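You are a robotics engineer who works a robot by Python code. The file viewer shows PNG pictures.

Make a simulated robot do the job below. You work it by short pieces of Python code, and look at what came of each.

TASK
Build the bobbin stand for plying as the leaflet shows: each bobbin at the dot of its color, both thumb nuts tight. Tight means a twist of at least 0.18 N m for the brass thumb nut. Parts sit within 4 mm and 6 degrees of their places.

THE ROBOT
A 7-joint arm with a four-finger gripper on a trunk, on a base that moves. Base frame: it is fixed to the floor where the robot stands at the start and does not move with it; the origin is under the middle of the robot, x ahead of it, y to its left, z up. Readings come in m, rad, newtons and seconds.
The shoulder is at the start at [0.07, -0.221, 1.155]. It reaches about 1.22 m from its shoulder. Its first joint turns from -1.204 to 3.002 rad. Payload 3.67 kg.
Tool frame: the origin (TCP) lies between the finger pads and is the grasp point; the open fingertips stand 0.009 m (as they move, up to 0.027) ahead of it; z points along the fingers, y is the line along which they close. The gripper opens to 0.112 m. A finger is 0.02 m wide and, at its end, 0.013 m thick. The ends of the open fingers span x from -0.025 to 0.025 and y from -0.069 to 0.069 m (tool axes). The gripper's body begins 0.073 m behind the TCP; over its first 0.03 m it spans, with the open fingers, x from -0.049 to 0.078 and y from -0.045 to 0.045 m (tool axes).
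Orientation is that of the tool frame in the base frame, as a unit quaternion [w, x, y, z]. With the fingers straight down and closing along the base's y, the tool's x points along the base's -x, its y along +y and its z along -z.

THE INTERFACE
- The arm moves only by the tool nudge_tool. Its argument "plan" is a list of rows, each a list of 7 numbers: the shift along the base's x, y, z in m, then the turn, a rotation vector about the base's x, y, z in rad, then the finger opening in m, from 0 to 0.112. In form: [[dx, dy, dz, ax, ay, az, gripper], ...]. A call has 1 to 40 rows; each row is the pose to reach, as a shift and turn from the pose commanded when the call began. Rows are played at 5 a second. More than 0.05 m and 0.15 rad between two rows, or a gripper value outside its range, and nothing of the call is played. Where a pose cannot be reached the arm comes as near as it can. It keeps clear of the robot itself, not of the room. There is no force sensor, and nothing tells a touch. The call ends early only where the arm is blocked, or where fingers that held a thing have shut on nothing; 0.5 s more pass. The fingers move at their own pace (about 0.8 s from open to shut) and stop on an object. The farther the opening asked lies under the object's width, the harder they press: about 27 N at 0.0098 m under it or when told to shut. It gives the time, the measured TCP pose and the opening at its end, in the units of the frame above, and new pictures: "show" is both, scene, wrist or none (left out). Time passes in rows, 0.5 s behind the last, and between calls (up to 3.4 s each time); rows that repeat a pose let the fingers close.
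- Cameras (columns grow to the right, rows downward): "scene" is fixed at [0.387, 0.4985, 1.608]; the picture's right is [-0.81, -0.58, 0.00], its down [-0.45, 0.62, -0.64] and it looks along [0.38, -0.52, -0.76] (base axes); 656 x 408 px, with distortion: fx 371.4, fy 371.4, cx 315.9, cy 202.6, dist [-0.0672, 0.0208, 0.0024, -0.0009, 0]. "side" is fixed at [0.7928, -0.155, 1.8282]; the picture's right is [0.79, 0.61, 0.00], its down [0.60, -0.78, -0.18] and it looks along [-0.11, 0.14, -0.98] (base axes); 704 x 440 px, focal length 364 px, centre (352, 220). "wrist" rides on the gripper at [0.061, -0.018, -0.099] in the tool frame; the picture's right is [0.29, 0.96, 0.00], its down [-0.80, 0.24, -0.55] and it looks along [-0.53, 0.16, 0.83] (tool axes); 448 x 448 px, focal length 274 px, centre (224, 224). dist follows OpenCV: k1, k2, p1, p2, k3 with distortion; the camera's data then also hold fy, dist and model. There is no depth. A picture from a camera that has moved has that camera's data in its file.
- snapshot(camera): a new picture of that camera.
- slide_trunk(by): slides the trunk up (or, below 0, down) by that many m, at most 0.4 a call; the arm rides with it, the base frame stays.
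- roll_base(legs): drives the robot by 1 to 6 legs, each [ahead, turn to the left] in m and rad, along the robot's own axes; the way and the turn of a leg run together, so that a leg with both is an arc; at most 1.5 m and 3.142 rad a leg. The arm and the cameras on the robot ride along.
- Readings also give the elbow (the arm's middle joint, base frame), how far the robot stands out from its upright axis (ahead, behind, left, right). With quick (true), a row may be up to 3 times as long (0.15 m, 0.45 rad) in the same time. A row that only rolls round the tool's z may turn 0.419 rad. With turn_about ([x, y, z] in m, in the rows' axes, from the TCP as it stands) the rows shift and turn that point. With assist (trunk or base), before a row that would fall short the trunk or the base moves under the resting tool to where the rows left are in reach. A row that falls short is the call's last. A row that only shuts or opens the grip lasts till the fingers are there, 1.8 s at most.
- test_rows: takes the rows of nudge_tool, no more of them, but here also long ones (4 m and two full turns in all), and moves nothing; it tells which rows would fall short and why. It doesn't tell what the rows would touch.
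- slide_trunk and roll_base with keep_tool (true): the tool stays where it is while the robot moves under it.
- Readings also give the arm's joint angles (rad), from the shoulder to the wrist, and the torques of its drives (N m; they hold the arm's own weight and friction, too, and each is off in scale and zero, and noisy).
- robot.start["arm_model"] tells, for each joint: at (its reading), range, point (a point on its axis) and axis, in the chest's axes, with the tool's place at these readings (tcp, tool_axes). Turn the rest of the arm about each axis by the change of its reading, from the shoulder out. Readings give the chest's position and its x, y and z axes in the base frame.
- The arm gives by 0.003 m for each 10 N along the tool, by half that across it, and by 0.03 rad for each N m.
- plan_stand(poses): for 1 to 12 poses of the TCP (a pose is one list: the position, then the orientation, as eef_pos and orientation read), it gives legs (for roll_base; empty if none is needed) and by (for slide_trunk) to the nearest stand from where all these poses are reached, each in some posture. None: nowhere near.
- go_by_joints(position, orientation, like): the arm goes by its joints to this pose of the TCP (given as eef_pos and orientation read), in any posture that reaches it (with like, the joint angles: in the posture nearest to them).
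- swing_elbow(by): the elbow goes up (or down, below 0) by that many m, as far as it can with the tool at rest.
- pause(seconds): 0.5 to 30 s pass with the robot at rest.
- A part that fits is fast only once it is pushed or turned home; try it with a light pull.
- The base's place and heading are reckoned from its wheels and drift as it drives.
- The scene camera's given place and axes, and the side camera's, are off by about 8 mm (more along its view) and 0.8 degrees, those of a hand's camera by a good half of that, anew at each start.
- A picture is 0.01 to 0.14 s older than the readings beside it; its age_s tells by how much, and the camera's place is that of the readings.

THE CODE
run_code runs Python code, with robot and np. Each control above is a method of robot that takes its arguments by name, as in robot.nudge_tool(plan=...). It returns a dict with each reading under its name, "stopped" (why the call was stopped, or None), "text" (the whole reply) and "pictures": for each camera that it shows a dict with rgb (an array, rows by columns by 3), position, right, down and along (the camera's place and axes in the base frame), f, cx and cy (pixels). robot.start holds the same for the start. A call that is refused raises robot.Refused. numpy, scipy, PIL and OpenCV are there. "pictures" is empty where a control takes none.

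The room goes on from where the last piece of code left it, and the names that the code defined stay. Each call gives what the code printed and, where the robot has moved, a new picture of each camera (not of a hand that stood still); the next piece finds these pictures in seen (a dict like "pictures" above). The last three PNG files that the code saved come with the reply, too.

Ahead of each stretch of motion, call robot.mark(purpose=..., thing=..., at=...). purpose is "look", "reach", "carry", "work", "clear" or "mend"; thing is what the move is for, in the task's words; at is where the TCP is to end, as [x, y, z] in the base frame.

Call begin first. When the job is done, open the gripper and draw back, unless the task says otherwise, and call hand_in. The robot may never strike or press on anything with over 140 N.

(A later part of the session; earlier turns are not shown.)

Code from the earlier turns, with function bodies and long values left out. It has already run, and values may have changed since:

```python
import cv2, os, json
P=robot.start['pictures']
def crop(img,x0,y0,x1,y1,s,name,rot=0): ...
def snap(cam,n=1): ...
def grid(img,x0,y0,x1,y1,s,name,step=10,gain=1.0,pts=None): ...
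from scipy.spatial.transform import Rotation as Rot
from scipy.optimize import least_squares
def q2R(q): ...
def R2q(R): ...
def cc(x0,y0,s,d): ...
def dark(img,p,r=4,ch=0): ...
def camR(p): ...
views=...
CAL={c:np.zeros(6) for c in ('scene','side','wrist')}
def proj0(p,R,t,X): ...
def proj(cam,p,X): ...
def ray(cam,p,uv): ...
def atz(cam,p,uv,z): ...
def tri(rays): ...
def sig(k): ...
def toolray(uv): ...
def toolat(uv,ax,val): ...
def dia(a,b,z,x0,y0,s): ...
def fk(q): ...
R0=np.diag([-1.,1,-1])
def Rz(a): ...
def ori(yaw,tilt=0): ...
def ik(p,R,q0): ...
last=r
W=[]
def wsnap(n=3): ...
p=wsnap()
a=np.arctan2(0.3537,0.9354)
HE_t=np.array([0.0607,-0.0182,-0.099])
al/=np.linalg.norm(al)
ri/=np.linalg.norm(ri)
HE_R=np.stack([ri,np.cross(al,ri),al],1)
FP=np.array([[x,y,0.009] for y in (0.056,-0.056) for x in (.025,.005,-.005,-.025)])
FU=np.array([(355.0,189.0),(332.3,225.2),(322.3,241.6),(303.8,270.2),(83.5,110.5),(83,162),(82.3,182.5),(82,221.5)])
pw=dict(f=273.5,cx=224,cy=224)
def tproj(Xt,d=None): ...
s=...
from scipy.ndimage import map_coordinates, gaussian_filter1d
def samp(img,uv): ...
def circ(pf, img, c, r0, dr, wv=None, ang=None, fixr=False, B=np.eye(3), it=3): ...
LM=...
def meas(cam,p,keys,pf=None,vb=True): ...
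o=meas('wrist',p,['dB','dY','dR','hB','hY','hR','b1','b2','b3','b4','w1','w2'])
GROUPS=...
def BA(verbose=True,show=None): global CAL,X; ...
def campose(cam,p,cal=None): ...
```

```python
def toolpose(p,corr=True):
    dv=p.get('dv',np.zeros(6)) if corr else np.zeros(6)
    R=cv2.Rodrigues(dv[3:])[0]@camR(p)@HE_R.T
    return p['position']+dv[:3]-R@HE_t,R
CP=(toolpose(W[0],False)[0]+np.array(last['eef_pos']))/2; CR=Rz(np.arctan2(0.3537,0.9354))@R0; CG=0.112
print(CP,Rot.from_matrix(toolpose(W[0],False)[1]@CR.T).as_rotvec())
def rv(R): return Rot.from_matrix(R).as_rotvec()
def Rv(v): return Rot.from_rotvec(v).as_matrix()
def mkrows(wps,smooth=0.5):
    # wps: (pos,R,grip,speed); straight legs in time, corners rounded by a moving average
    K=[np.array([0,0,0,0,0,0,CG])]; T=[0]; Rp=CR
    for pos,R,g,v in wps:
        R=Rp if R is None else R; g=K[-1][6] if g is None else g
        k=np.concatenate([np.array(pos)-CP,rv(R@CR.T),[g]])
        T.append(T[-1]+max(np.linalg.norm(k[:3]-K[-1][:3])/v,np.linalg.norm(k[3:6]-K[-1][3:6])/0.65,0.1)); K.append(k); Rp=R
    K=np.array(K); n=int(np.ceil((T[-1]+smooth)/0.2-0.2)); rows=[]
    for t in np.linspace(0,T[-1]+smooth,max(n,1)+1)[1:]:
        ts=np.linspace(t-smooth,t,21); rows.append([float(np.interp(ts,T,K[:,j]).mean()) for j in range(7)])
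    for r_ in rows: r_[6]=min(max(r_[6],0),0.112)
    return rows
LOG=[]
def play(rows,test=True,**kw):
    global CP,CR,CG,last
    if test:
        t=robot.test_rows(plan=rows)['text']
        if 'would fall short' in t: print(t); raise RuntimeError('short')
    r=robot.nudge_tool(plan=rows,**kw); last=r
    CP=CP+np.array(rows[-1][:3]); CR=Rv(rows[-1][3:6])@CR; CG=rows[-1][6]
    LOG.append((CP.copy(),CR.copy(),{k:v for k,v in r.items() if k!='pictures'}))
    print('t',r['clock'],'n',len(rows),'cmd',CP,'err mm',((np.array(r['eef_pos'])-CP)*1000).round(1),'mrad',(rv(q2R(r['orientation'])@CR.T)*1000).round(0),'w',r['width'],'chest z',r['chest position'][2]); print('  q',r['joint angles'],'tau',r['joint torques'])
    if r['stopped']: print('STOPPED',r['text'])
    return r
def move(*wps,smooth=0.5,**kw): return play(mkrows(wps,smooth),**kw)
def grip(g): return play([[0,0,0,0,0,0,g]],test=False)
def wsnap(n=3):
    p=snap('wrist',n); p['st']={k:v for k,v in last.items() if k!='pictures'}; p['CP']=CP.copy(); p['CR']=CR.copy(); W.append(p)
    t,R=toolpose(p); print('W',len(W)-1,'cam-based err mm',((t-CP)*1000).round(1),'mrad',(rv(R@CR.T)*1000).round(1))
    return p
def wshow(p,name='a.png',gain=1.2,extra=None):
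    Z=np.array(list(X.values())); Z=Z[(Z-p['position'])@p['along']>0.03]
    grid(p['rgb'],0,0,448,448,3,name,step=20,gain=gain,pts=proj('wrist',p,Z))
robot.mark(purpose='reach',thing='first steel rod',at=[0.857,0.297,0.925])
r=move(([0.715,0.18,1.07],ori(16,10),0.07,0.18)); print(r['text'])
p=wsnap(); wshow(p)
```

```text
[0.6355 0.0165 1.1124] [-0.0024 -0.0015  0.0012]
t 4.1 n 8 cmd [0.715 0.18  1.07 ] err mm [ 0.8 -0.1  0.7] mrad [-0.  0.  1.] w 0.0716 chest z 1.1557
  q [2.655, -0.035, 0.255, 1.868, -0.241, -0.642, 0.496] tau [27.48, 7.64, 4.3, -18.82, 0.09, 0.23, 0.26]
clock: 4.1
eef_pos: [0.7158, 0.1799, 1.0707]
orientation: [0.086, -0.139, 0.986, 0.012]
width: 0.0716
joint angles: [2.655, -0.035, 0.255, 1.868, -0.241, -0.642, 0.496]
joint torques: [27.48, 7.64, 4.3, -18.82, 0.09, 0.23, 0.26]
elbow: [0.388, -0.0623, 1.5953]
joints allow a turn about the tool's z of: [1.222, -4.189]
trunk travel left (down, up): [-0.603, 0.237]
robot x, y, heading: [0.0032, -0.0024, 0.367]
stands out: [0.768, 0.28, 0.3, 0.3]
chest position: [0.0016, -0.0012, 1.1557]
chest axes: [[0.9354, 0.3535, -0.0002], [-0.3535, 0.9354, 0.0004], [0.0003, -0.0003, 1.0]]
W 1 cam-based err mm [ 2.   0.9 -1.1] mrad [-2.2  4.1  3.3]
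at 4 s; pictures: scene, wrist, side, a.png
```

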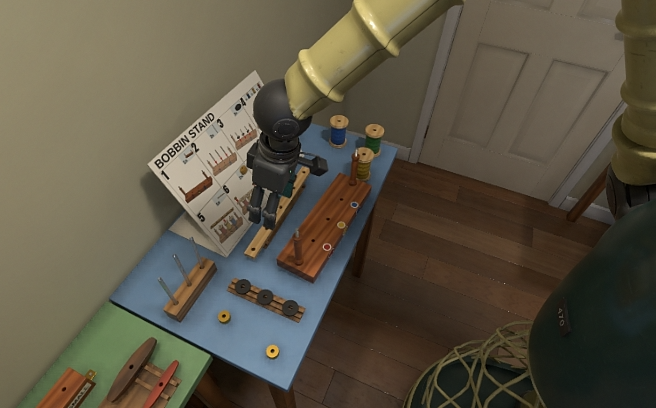

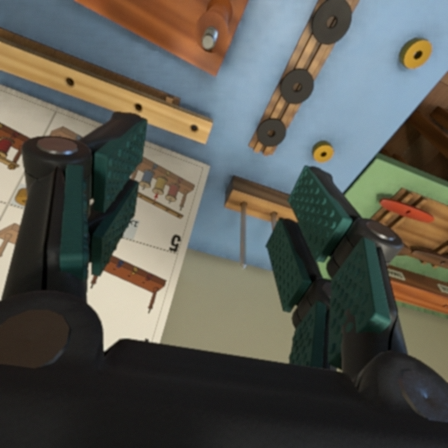

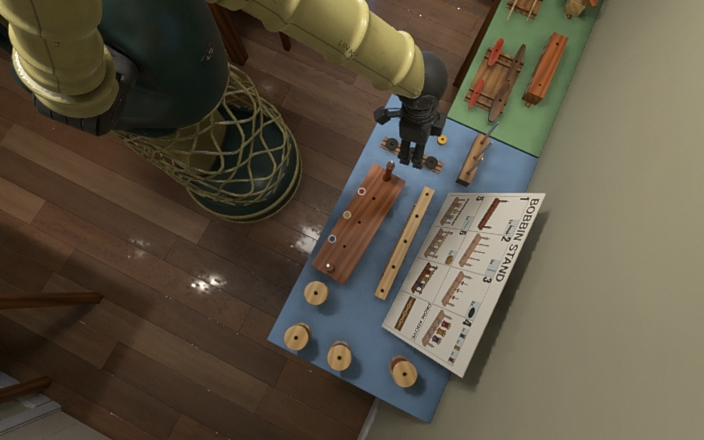

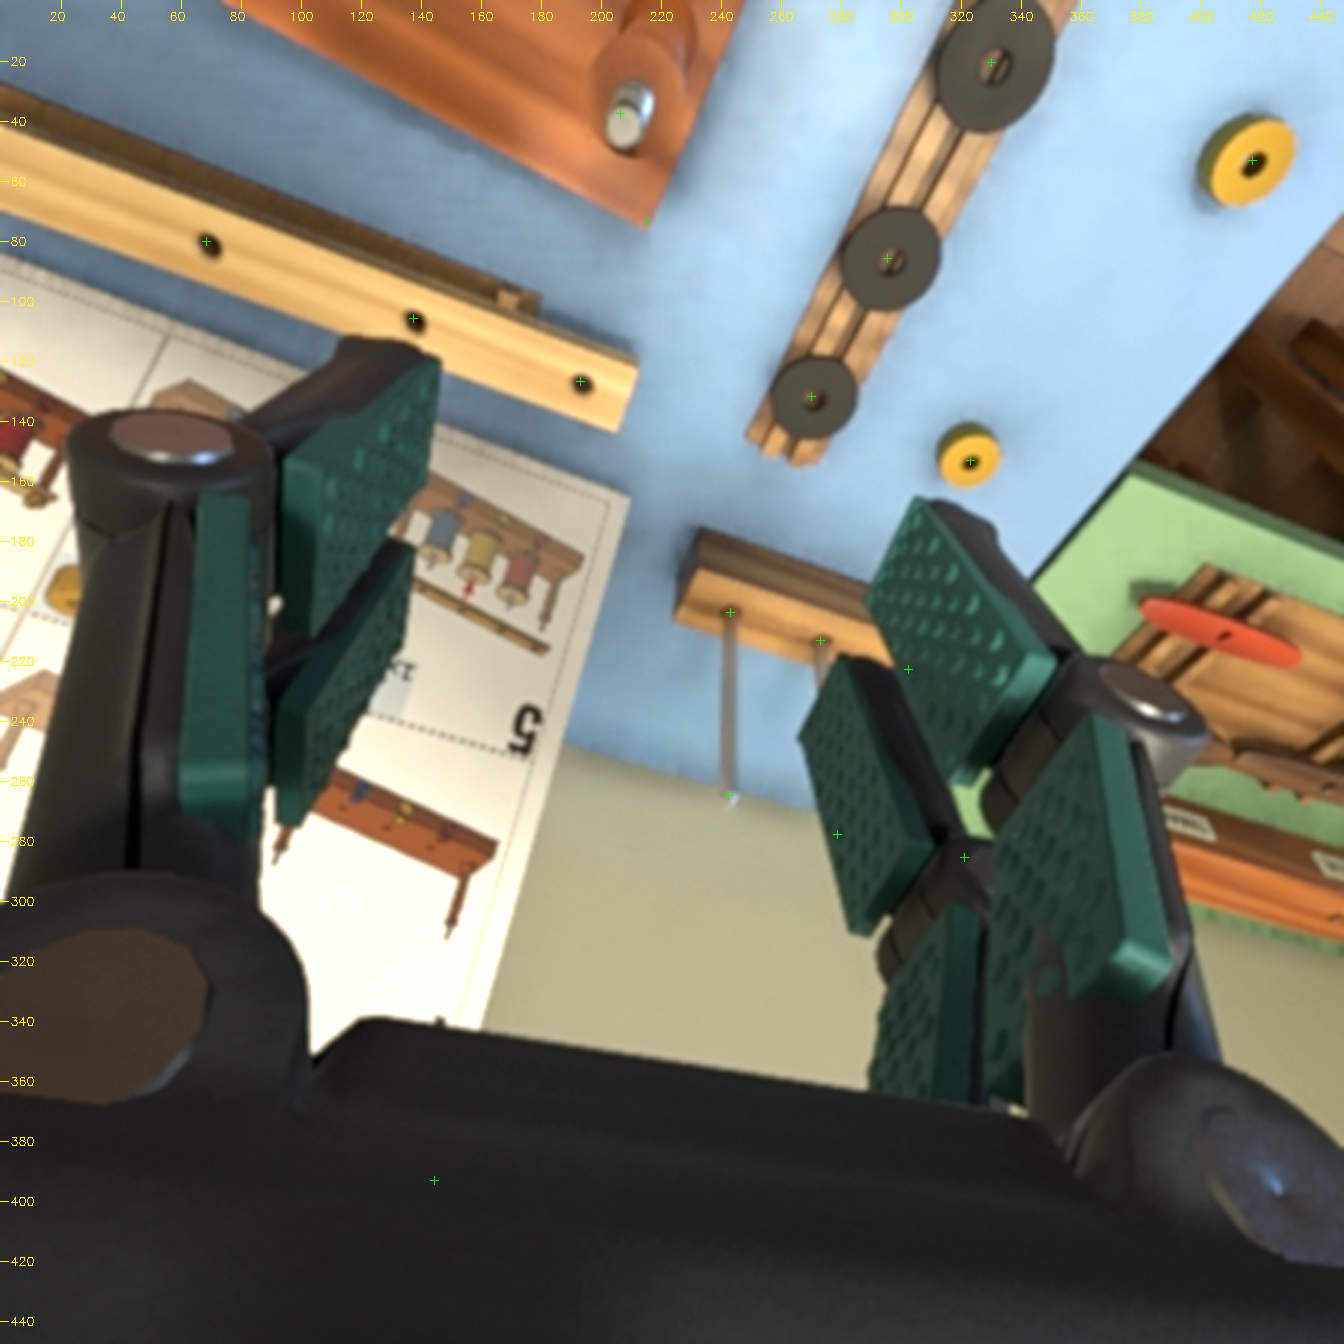

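```python
def fuse(p,st,cp=None,cr=None):
    if 'raw' not in p: p['raw']=toolpose(p,False)
    t,R=p['raw']; ts=[t,np.array(st['eef_pos'])]; Rs=[R,q2R(st['orientation'])]
    if cp is not None: ts.append(cp); Rs.append(cr)
    t=np.mean(ts,0); R=Rot.from_matrix(np.array(Rs)).mean().as_matrix()
    p['position']=t+R@HE_t; p['right'],p['down'],p['along']=(R@HE_R).T
fuse(views[2]['p'],robot.start); fuse(W[0],W[0]['st']); fuse(W[1],W[1]['st'],W[1]['CP'],W[1]['CR'])
def wsnap(n=3):
    p=snap('wrist',n); p['st']={k:v for k,v in last.items() if k!='pictures'}; p['CP']=CP.copy(); p['CR']=CR.copy(); W.append(p)
    t,R=toolpose(p); print('W',len(W)-1,'cam-based err mm',((t-CP)*1000).round(1),'mrad',(rv(R@CR.T)*1000).round(1))
    fuse(p,p['st'],CP,CR)
    return p
LM['w']=(0.0195,0.003,(1,1,1)); LM['n']=(0.0145,0.003,(-1,-0.5,0.0)); LM['b']=(0.004,0.003,(1,1,0))
o=meas('wrist',p,['b2','b3','b4','w0','w1','n0','n1'])
o.update(cc(0,0,3,dict(rt0=(731,798),rb0=(729,614),rb1=(821,642),c2=(649,229),sR=(625,130))))
views.append(dict(cam='wrist',p=p,obs=o))
BA()
grid(p['rgb'],190,10,448,180,5,'a.png',gain=1.2,pts=list(o.values()))
```

```text
b2 [0.6 0.8] r 4.16 e 0.06 | b3 [0.9 0.8] r 4.06 e 0.07 | b4 [0.8 1.1] r 4.15 e 0.09 | w0 [1.  1.5] r 20.02 e 0.23 | w1 [0.3 1.8] r 19.69 e 0.22 | n0 [1.2 2.3] r 13.63 e 0.18 | n1 [0.3 2.9] r 13.67 e 0.25 | 
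scene rms 0.2 [-0.  0. -0. -0.  0.  0.] {}
side rms 0.25 [-0. -0. -0.  0.  0.  0.] {}
wrist rms 0.17 [-0.   1.2 -0.   0.1 -0.2  2.2] {}
wrist rms 0.25 [ 0.2 -0.1  0.4  0.4 -0.1 -0.5] {}
wrist rms 0.14 [-0.2 -0.  -0.3 -0.   0.1  0.1] {}
scene [-0.0002  0.005  -0.0078 -0.0024  0.0029 -0.0072] [0.0027 0.0026 0.0033 0.0026 0.0029 0.0026]
side [-0.0014  0.0003  0.0094  0.0076  0.0039 -0.0055] [0.0034 0.0033 0.0033 0.0034 0.0035 0.0026]
wrist [ 0.0033 -0.0007  0.0032 -0.0119  0.0058  0.0073] [0.0004 0.0004 0.0003 0.0026 0.0025 0.002 ]
b0 [ 0.8636 -0.1072  0.822 ] [1.6 1.2 1.9]
b1 [ 0.8493 -0.0381  0.822 ] [1.5 1.  1.9]
b2 [0.8332 0.0384 0.822 ] [1.4 0.9 1.9]
b3 [0.8171 0.1151 0.8221] [1.4 0.9 1.9]
b4 [0.8029 0.184  0.822 ] [1.3 1.  1.9]
c0 [ 0.7723 -0.1594  0.8323] [1.8 1.6 1.9]
c1 [ 0.6685 -0.1721  0.8322] [1.5 1.6 1.9]
c2 [0.7334 0.175  0.8322] [1.3 1.1 1.9]
c3 [0.6307 0.1617 0.8322] [1.1 1.3 1.9]
dB [ 0.6712 -0.0807  0.833 ] [1.  1.  1.8]
dR [0.6535 0.0751 0.833 ] [0.9 0.8 1.8]
dY [ 0.6624 -0.0027  0.833 ] [0.9 0.8 1.8]
hB [ 0.7107 -0.0761  0.8323] [1.1 1.  1.9]
hR [0.6926 0.0796 0.8323] [1.  0.8 1.9]
hY [0.7016 0.0017 0.8323] [1.  0.8 1.9]
lf [ 0.9193 -0.1829  0.8025] [2.7 1.9 3.4]
lt0 [ 1.0693 -0.1576  1.0642] [3.  2.2 3.3]
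lt1 [1.     0.2586 1.0652] [2.7 2.  2.8]
n0 [0.7421 0.3515 0.8122] [1.4 1.7 2.1]
n1 [0.6043 0.3461 0.8122] [1.1 1.7 2.1]
oB [ 0.8722 -0.3027  0.8866] [1.8 1.9 1.8]
oG [ 0.7598 -0.3307  0.8867] [1.4 2.  1.8]
oR [ 1.0203 -0.2358  0.8867] [2.4 1.8 1.8]
oY [ 0.7304 -0.2173  0.8867] [1.2 1.4 1.8]
rb0 [0.86   0.3001 0.8375] [2.  1.8 2.3]
rb1 [0.8489 0.3492 0.8375] [1.9 2.  2.3]
rb2 [0.8387 0.3998 0.8376] [2.1 2.2 2.3]
rt0 [0.8573 0.2969 0.9548] [1.8 1.6 1.7]
rt1 [0.8526 0.3476 0.9548] [1.9 1.9 1.7]
rt2 [0.8343 0.4009 0.9548] [1.9 2.1 1.7]
sB [ 0.7185 -0.1457  0.9644] [1.4 1.4 1.7]
sR [0.6851 0.1496 0.9644] [0.8 0.8 1.6]
t0 [ 0.699  -0.3984  0.7956] [2.3 3.1 2.8]
t1 [0.5327 0.3833 0.7956] [1.5 2.2 2.8]
w0 [0.7583 0.2725 0.8104] [1.4 1.4 2.1]
w1 [0.6982 0.2616 0.8104] [1.1 1.3 2.1]
w2 [0.6343 0.2481 0.8104] [1.1 1.4 2.1]
at 4 s; pictures: a.png
```

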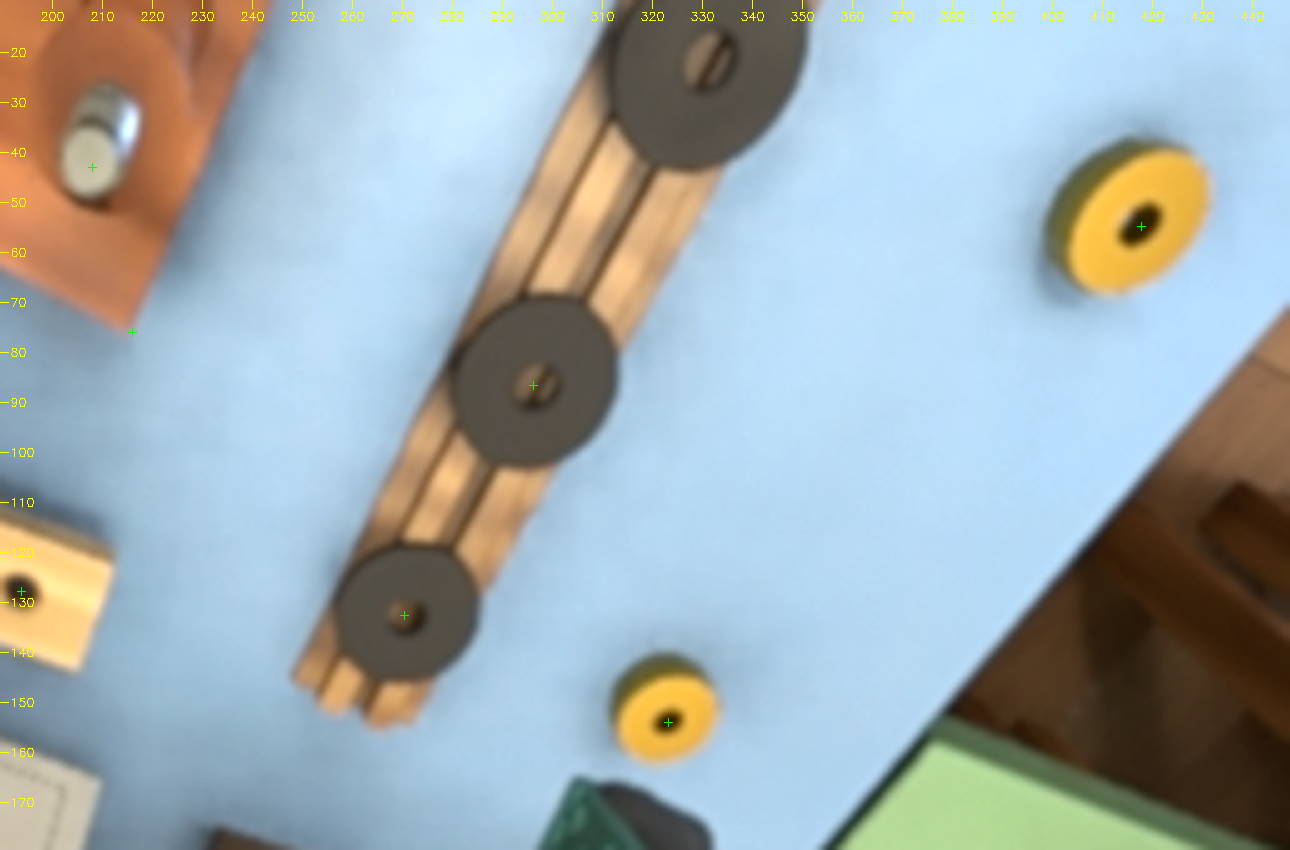

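```python
EZ=np.array([0,0,1.])
def align(a,b):
    a=a/np.linalg.norm(a); b=b/np.linalg.norm(b); c=np.cross(a,b); s=np.linalg.norm(c)
    return Rv(c/s*np.arctan2(s,a@b)) if s>1e-9 else np.eye(3)
def rodgrasp(i,yaw=13):
    top=X['rt%d'%i]; u=top-X['rb%d'%i]; u/=np.linalg.norm(u)
    R=align(EZ,u)@ori(yaw,30); c=top-0.028*u
    return c-R@np.array([0,0,0.004]),R,u
g,Rg,u=rodgrasp(0); print(g,u)
robot.mark(purpose='reach',thing='first steel rod',at=g.tolist())
move((g-0.075*Rg[:,2],Rg,0.035,0.18),(g,Rg,0.035,0.1))
p=wsnap(); wshow(p)
```

```text
[0.8559 0.2971 0.9302] [-0.0228 -0.0276  0.9994]
t 7.4 n 11 cmd [0.8559 0.2971 0.9302] err mm [ 0.7  1.4 -1.4] mrad [-1. -1.  2.] w 0.0349 chest z 1.1557
  q [2.302, -0.213, 0.187, 1.595, -0.876, -0.257, 1.23] tau [34.44, 12.15, 1.51, -17.64, 0.01, 0.28, 0.27]
W 2 cam-based err mm [ 1.5  0.6 -0.7] mrad [-1.7  1.  -0.3]
at 7 s; pictures: scene, wrist, side, a.png
```

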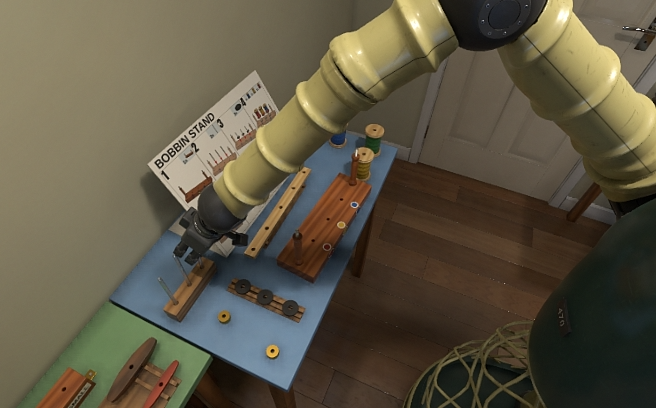

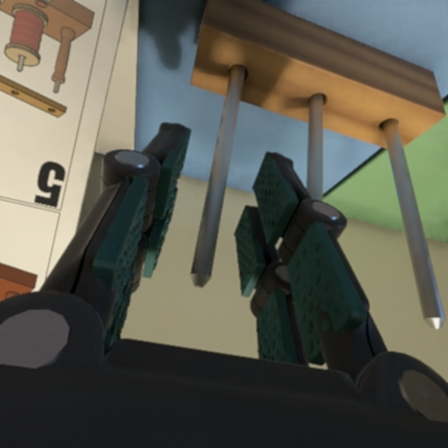

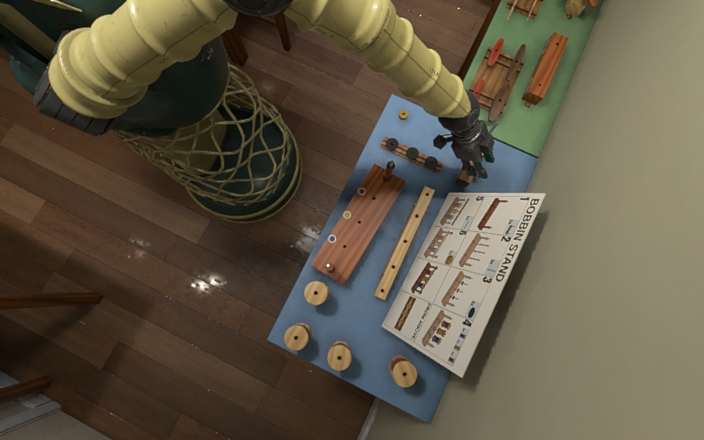

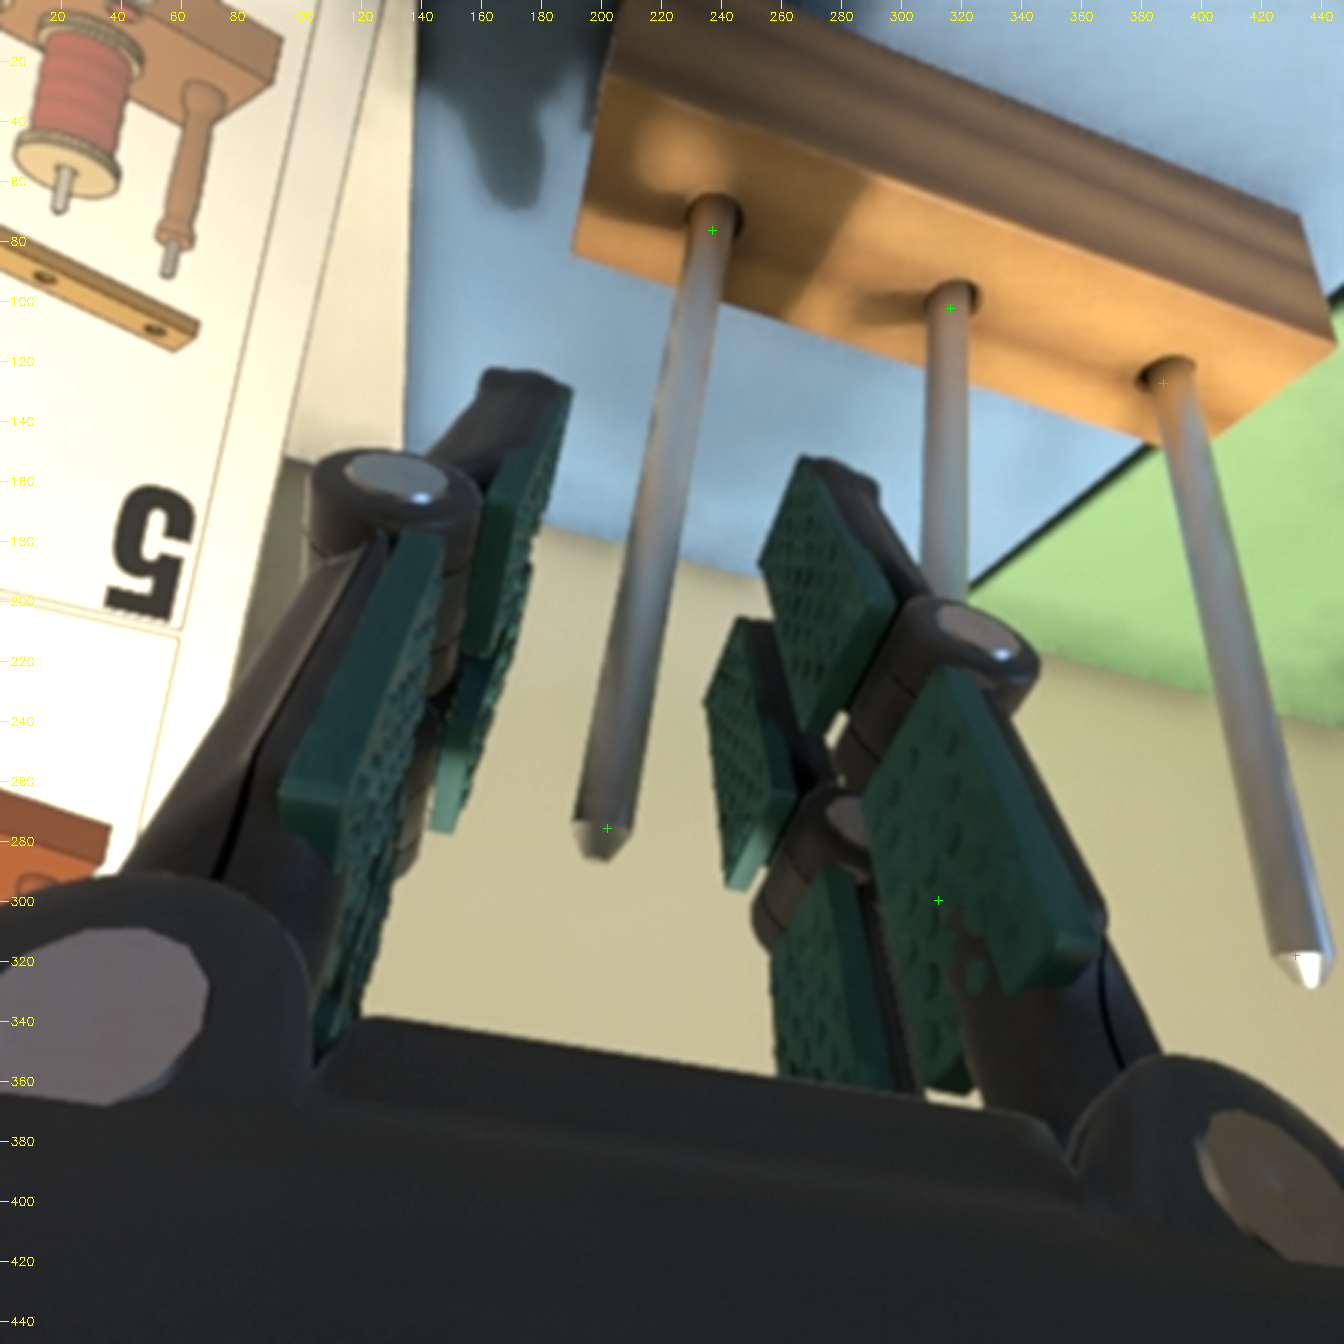

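```python
def edges(pf,img,a,b,rad=0.004,n=20,srch=3.0,sm=0.7):
    # silhouette edges of a cylinder a..b: returns left px, right px
    L=[];Rr=[]
    for s in np.linspace(0,1,n):
        c=a+(b-a)*s; u0=pf(c)[0]; d=pf(c+(b-a)*0.01)[0]-u0; d/=np.linalg.norm(d); nn=np.array([-d[1],d[0]])
        J=np.array([(pf(c+e*1e-4)[0]-u0)@nn/1e-4 for e in np.eye(3)]); hw=rad*np.linalg.norm(J)
        ts=np.arange(-hw-srch-3,hw+srch+3,0.1)
        v=np.mean([samp(img,u0+k*d+ts[:,None]*nn) for k in (-1.5,-0.75,0,0.75,1.5)],0)
        gg=np.linalg.norm(gaussian_filter1d(v,sm*10,axis=0,order=1,mode='nearest'),axis=1)
        l=ts[np.argmax(gg*(np.abs(ts+hw)<srch))]; r_=ts[np.argmax(gg*(np.abs(ts-hw)<srch))]
        L.append(u0+l*nn); Rr.append(u0+r_*nn)
    return np.array(L),np.array(Rr)
def linedist(rayy,a,b):
    t,d=rayy; n=np.cross(d,b-a); return (t-a)@n/np.linalg.norm(n)
for uv,y in [((190.3,129),-.0175),((266.5,151.5),.0175),((252.5,188),.0175),((245.5,205.5),.0175),((234,235),.0175)]: print(toolat(uv,2,0.0262))
tp,tR=toolpose(p)
a=toolat((238,72),2,0.083); b=toolat((200,276),2,-0.020); print(a,b,(X['rb0']-tp)@tR,(X['rt0']-tp)@tR)
L,Rr=edges(tproj,p['rgb'],a+(b-a)*.15,a+(b-a)*.95,n=12)
print([(round(linedist(toolray(l),a,b)*1000,2),round(linedist(toolray(r_),a,b)*1000,2)) for l,r_ in zip(L,Rr)])
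o=cc(0,0,3,dict(rb0=(714,217),rb1=(951,299),rb2=(1170,374),rt0=(601,838),rt2=(1306,964)))
views.append(dict(cam='wrist',p=p,obs=o,s=2)); BA(show='rh')
```

```text
[ 0.0245 -0.018   0.0262]
[0.0245 0.0178 0.0262]
[0.0051 0.018  0.0262]
[-0.0054  0.0179  0.0262]
[-0.0252  0.018   0.0262]
[ 0.047  -0.0003  0.083 ] [-0.0154 -0.0009 -0.02  ] [ 0.045  -0.0004  0.0803] [-0.0136 -0.0005 -0.0213]
[(np.float64(-3.4), np.float64(4.51)), (np.float64(-3.63), np.float64(4.67)), (np.float64(-3.69), np.float64(4.71)), (np.float64(-3.75), np.float64(4.58)), (np.float64(-3.81), np.float64(4.54)), (np.float64(-3.81), np.float64(4.35)), (np.float64(-3.86), np.float64(4.3)), (np.float64(-3.87), np.float64(4.1)), (np.float64(-3.87), np.float64(4.08)), (np.float64(-3.88), np.float64(4.12)), (np.float64(-3.96), np.float64(4.1)), (np.float64(-3.96), np.float64(3.95))]
scene rms 0.2 [-0.  0. -0. -0.  0.  0.] {}
side rms 0.25 [-0. -0. -0.  0.  0.  0.] {}
wrist rms 0.17 [ 0.3  2.3 -0.   0.1 -0.3  2.5] {}
wrist rms 0.29 [ 0.2  0.1  0.4  0.6 -0.1 -0.3] {}
wrist rms 0.19 [-0.5 -0.3 -0.3 -0.4  0.5  0.1] {}
wrist rms 0.53 [ 0.3  0.1 -0.   0.1 -0.2 -0.1] {}
scene [ 0.0005  0.0044 -0.0043 -0.0026  0.003  -0.0083] [0.0027 0.0025 0.0025 0.0026 0.0028 0.0022]
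side [-0.0013 -0.0001  0.0129  0.0081  0.0032 -0.0063] [0.0033 0.0032 0.0025 0.0033 0.0034 0.0022]
wrist [ 0.0032 -0.0005  0.0032 -0.0108  0.0066  0.007 ] [0.0003 0.0003 0.0003 0.0021 0.0021 0.0019]
hB [ 0.7098 -0.0756  0.834 ] [0.9 0.8 1.3]
hR [0.6917 0.0794 0.834 ] [0.8 0.7 1.4]
hY [0.7007 0.0018 0.834 ] [0.9 0.7 1.3]
rb0 [0.8576 0.2989 0.8387] [1.4 1.1 1.7]
rb1 [0.847  0.3476 0.8387] [1.4 1.4 1.7]
rb2 [0.8364 0.3979 0.8387] [1.3 1.7 1.7]
rt0 [0.8551 0.2954 0.9565] [1.3 0.9 0.8]
rt1 [0.8504 0.3458 0.9564] [1.5 1.5 0.9]
rt2 [0.8323 0.3989 0.9564] [1.1 1.6 0.8]
at 7 s; pictures: none, as the robot has not moved
```

```python
grip(0.0)
pg=wsnap(2)
UT=np.array([0.5,0,0.8660254])  # rod direction (down) in the tool
BY=np.degrees(np.arctan2(*(lambda d:(-d[0],d[1]))(X['hR']-X['hB']))); print(BY)
if 0.003<last['width']<0.011:
    Rh=ori(BY,30); h=X['hB']+[0,0,0.138]-Rh@np.array([0,0,0.004])
    robot.mark(purpose='carry',thing='first steel rod',at=(h-[0,0,0.04]).tolist())
    move((CP+u*0.07,CR,0,0.1),(h+[0,0,0.02],Rh,0,0.17),(h,Rh,0,0.07))
    p=wsnap(); wshow(p)
    SC=snap('scene',6); SD=snap('side',6)
    grid(SC['rgb'],300,110,400,230,9,'b.png',gain=1.8)
```

```text
t 8.0 n 1 cmd [0.8559 0.2971 0.9302] err mm [ 1.   0.8 -0.6] mrad [-1. -1.  2.] w 0.0079 chest z 1.1557
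  q [2.302, -0.215, 0.185, 1.597, -0.876, -0.255, 1.23] tau [34.06, 12.57, 1.88, -18.41, -0.01, 0.31, 0.22]
W 3 cam-based err mm [ 1.4  0.7 -0.9] mrad [-1.8  1.1  0.4]
6.686610991845036
t 12.3 n 19 cmd [ 0.7079 -0.0758  0.9755] err mm [ 0.1 -0.3 -0.4] mrad [-4. -2.  0.] w 0.0079 chest z 1.1557
  q [2.623, -0.22, -0.302, 2.328, -0.948, 0.307, 1.161] tau [23.26, 4.02, -4.93, -10.59, 0.41, 0.28, 0.23]
W 4 cam-based err mm [-1.   0.6 -0.1] mrad [-3.8  0.3  3.6]
at 12 s; pictures: scene, wrist, side, a.png, b.png
```

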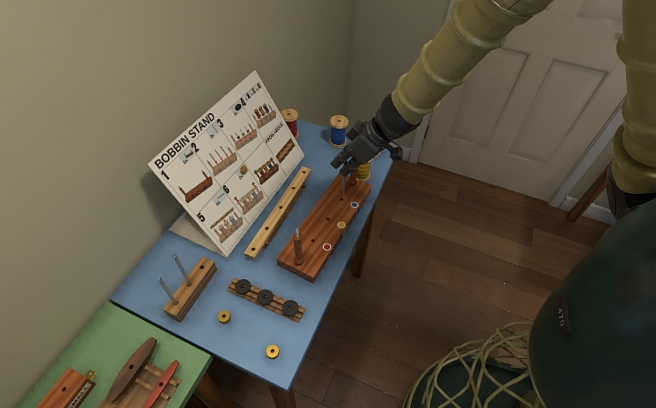

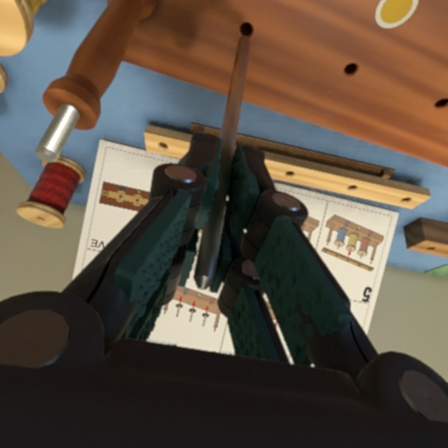

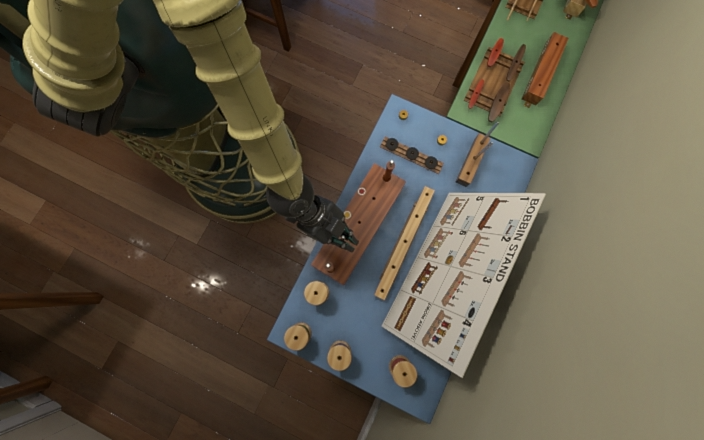

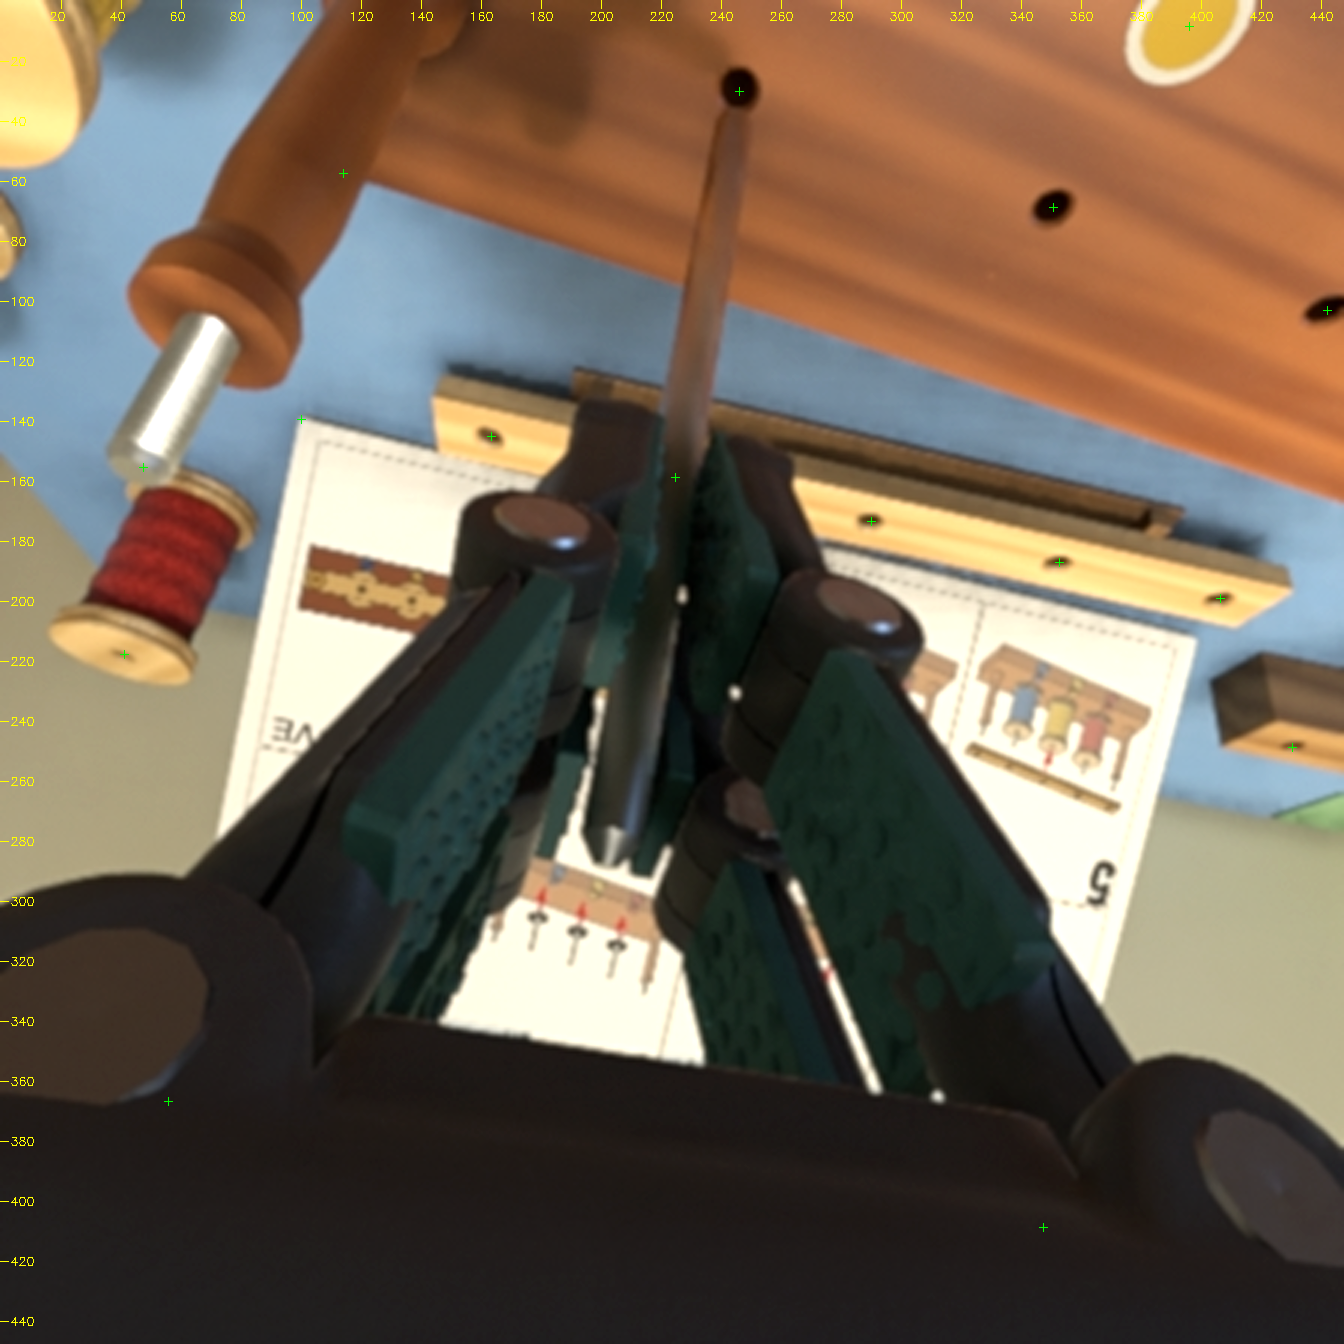

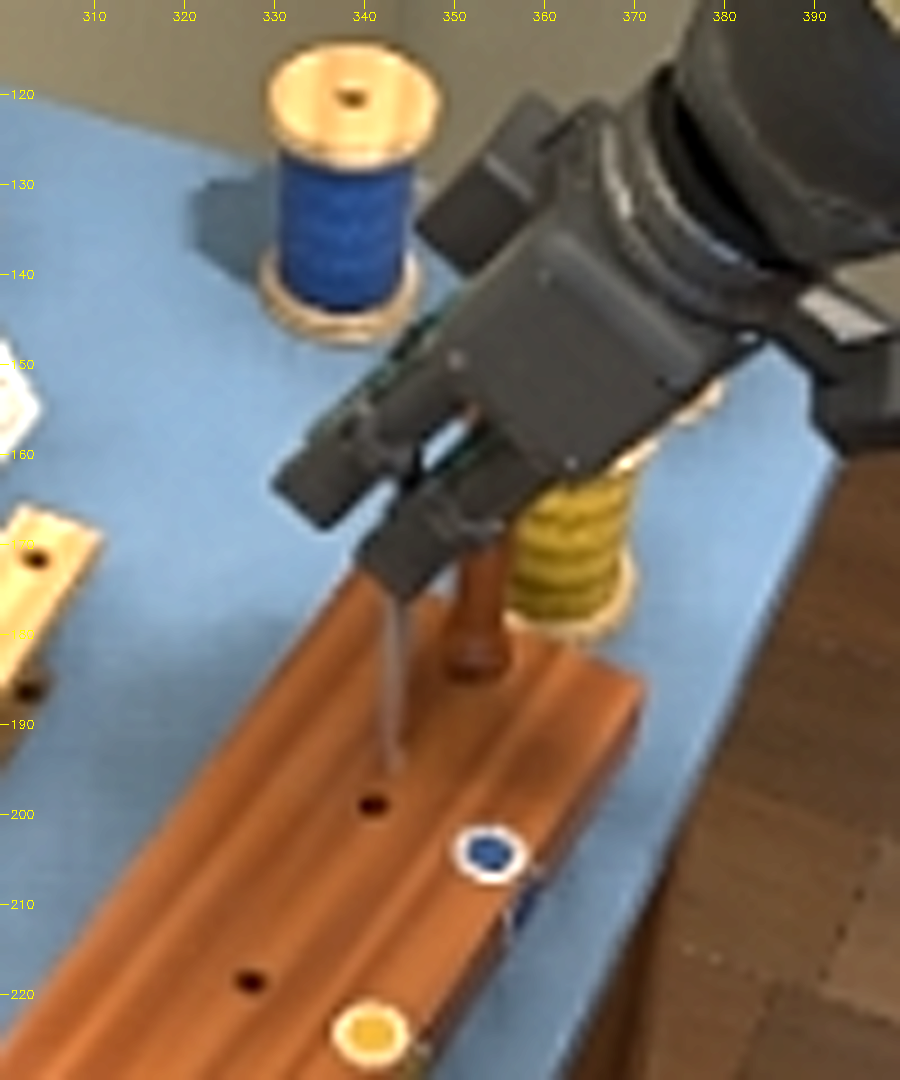

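```python
o=meas('wrist',p,['hB','hY','b0','b2','b3','b4','oR'])
o.update(cc(0,0,3,dict(lf=(301,416),sB=(141,463))))
views.append(dict(cam='wrist',p=p,obs=o)); BA(show='rhs')
tp,tR=toolpose(p); c=tp+tR@[0,0,0.004]; line=np.array([c+tR@UT*s for s in (-0.033,0.04,0.06,0.08,0.1,0.125)])
grid(SC['rgb'],325,165,360,210,24,'a.png',gain=1.8,pts=proj('scene',SC,line),step=5)
grid(p['rgb'],200,10,290,160,8,'b.png',gain=1.8,pts=proj('wrist',p,line))
im=np.concatenate([W[i]['rgb'][0:310,170:280] for i in (2,3,4)],1); grid(im,0,0,330,310,4,'c.png',gain=1.7)
```

```text
hB [-0.5 -0.1] r 4.04 e 0.07 | hY [-0.1 -0.4] r 3.85 e 0.07 | b0 [-0.1 -0.4] r 4.06 e 0.15 | b2 [ 0.1 -0.4] r 3.94 e 0.18 | b3 [-0.3 -0.2] r 3.41 e 0.25 | b4 [ 0.2 -0.4] r 4.05 e 0.13 | oR [ 1.1 -0.5] r 4.78 e 0.13 | 
scene rms 0.2 [-0.  0. -0. -0.  0.  0.] {}
side rms 0.25 [-0. -0. -0.  0.  0.  0.] {}
wrist rms 0.19 [ 0.1  2.1 -0.  -0.1 -0.5  2.7] {}
wrist rms 0.29 [ 0.1  0.1  0.4  0.7 -0.2 -0.5] {}
wrist rms 0.19 [-0.5 -0.3 -0.3 -0.5  0.4  0. ] {}
wrist rms 0.54 [ 0.3  0.1 -0.1  0.1 -0.2 -0.1] {}
wrist rms 0.09 [0.1 0.  0.1 0.1 0.4 0.3] {}
scene [ 0.0004  0.0046 -0.0046 -0.0026  0.0032 -0.0079] [0.0026 0.0025 0.0022 0.0025 0.0026 0.0021]
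side [-0.0013  0.0001  0.0128  0.0084  0.0032 -0.0059] [0.0033 0.0032 0.0021 0.0033 0.0034 0.0019]
wrist [ 0.0032 -0.0005  0.0033 -0.0103  0.0069  0.0074] [0.0003 0.0003 0.0003 0.002  0.0018 0.0015]
hB [ 0.7095 -0.0755  0.8337] [0.7 0.5 1. ]
hR [0.6915 0.0794 0.8337] [0.7 0.6 1. ]
hY [0.7006 0.0018 0.8337] [0.6 0.5 0.9]
rb0 [0.8576 0.2989 0.8385] [1.3 1.  1.5]
rb1 [0.847  0.3477 0.8385] [1.3 1.3 1.5]
rb2 [0.8364 0.398  0.8385] [1.2 1.5 1.5]
rt0 [0.8551 0.2954 0.9564] [1.3 0.9 0.8]
rt1 [0.8504 0.3458 0.9563] [1.4 1.4 0.8]
rt2 [0.8323 0.3989 0.9563] [1.1 1.5 0.8]
sB [ 0.7175 -0.1451  0.9651] [1.1 0.7 0.9]
sR [0.6845 0.1492 0.9651] [0.6 0.6 0.9]
at 12 s; pictures: a.png, b.png, c.png
```

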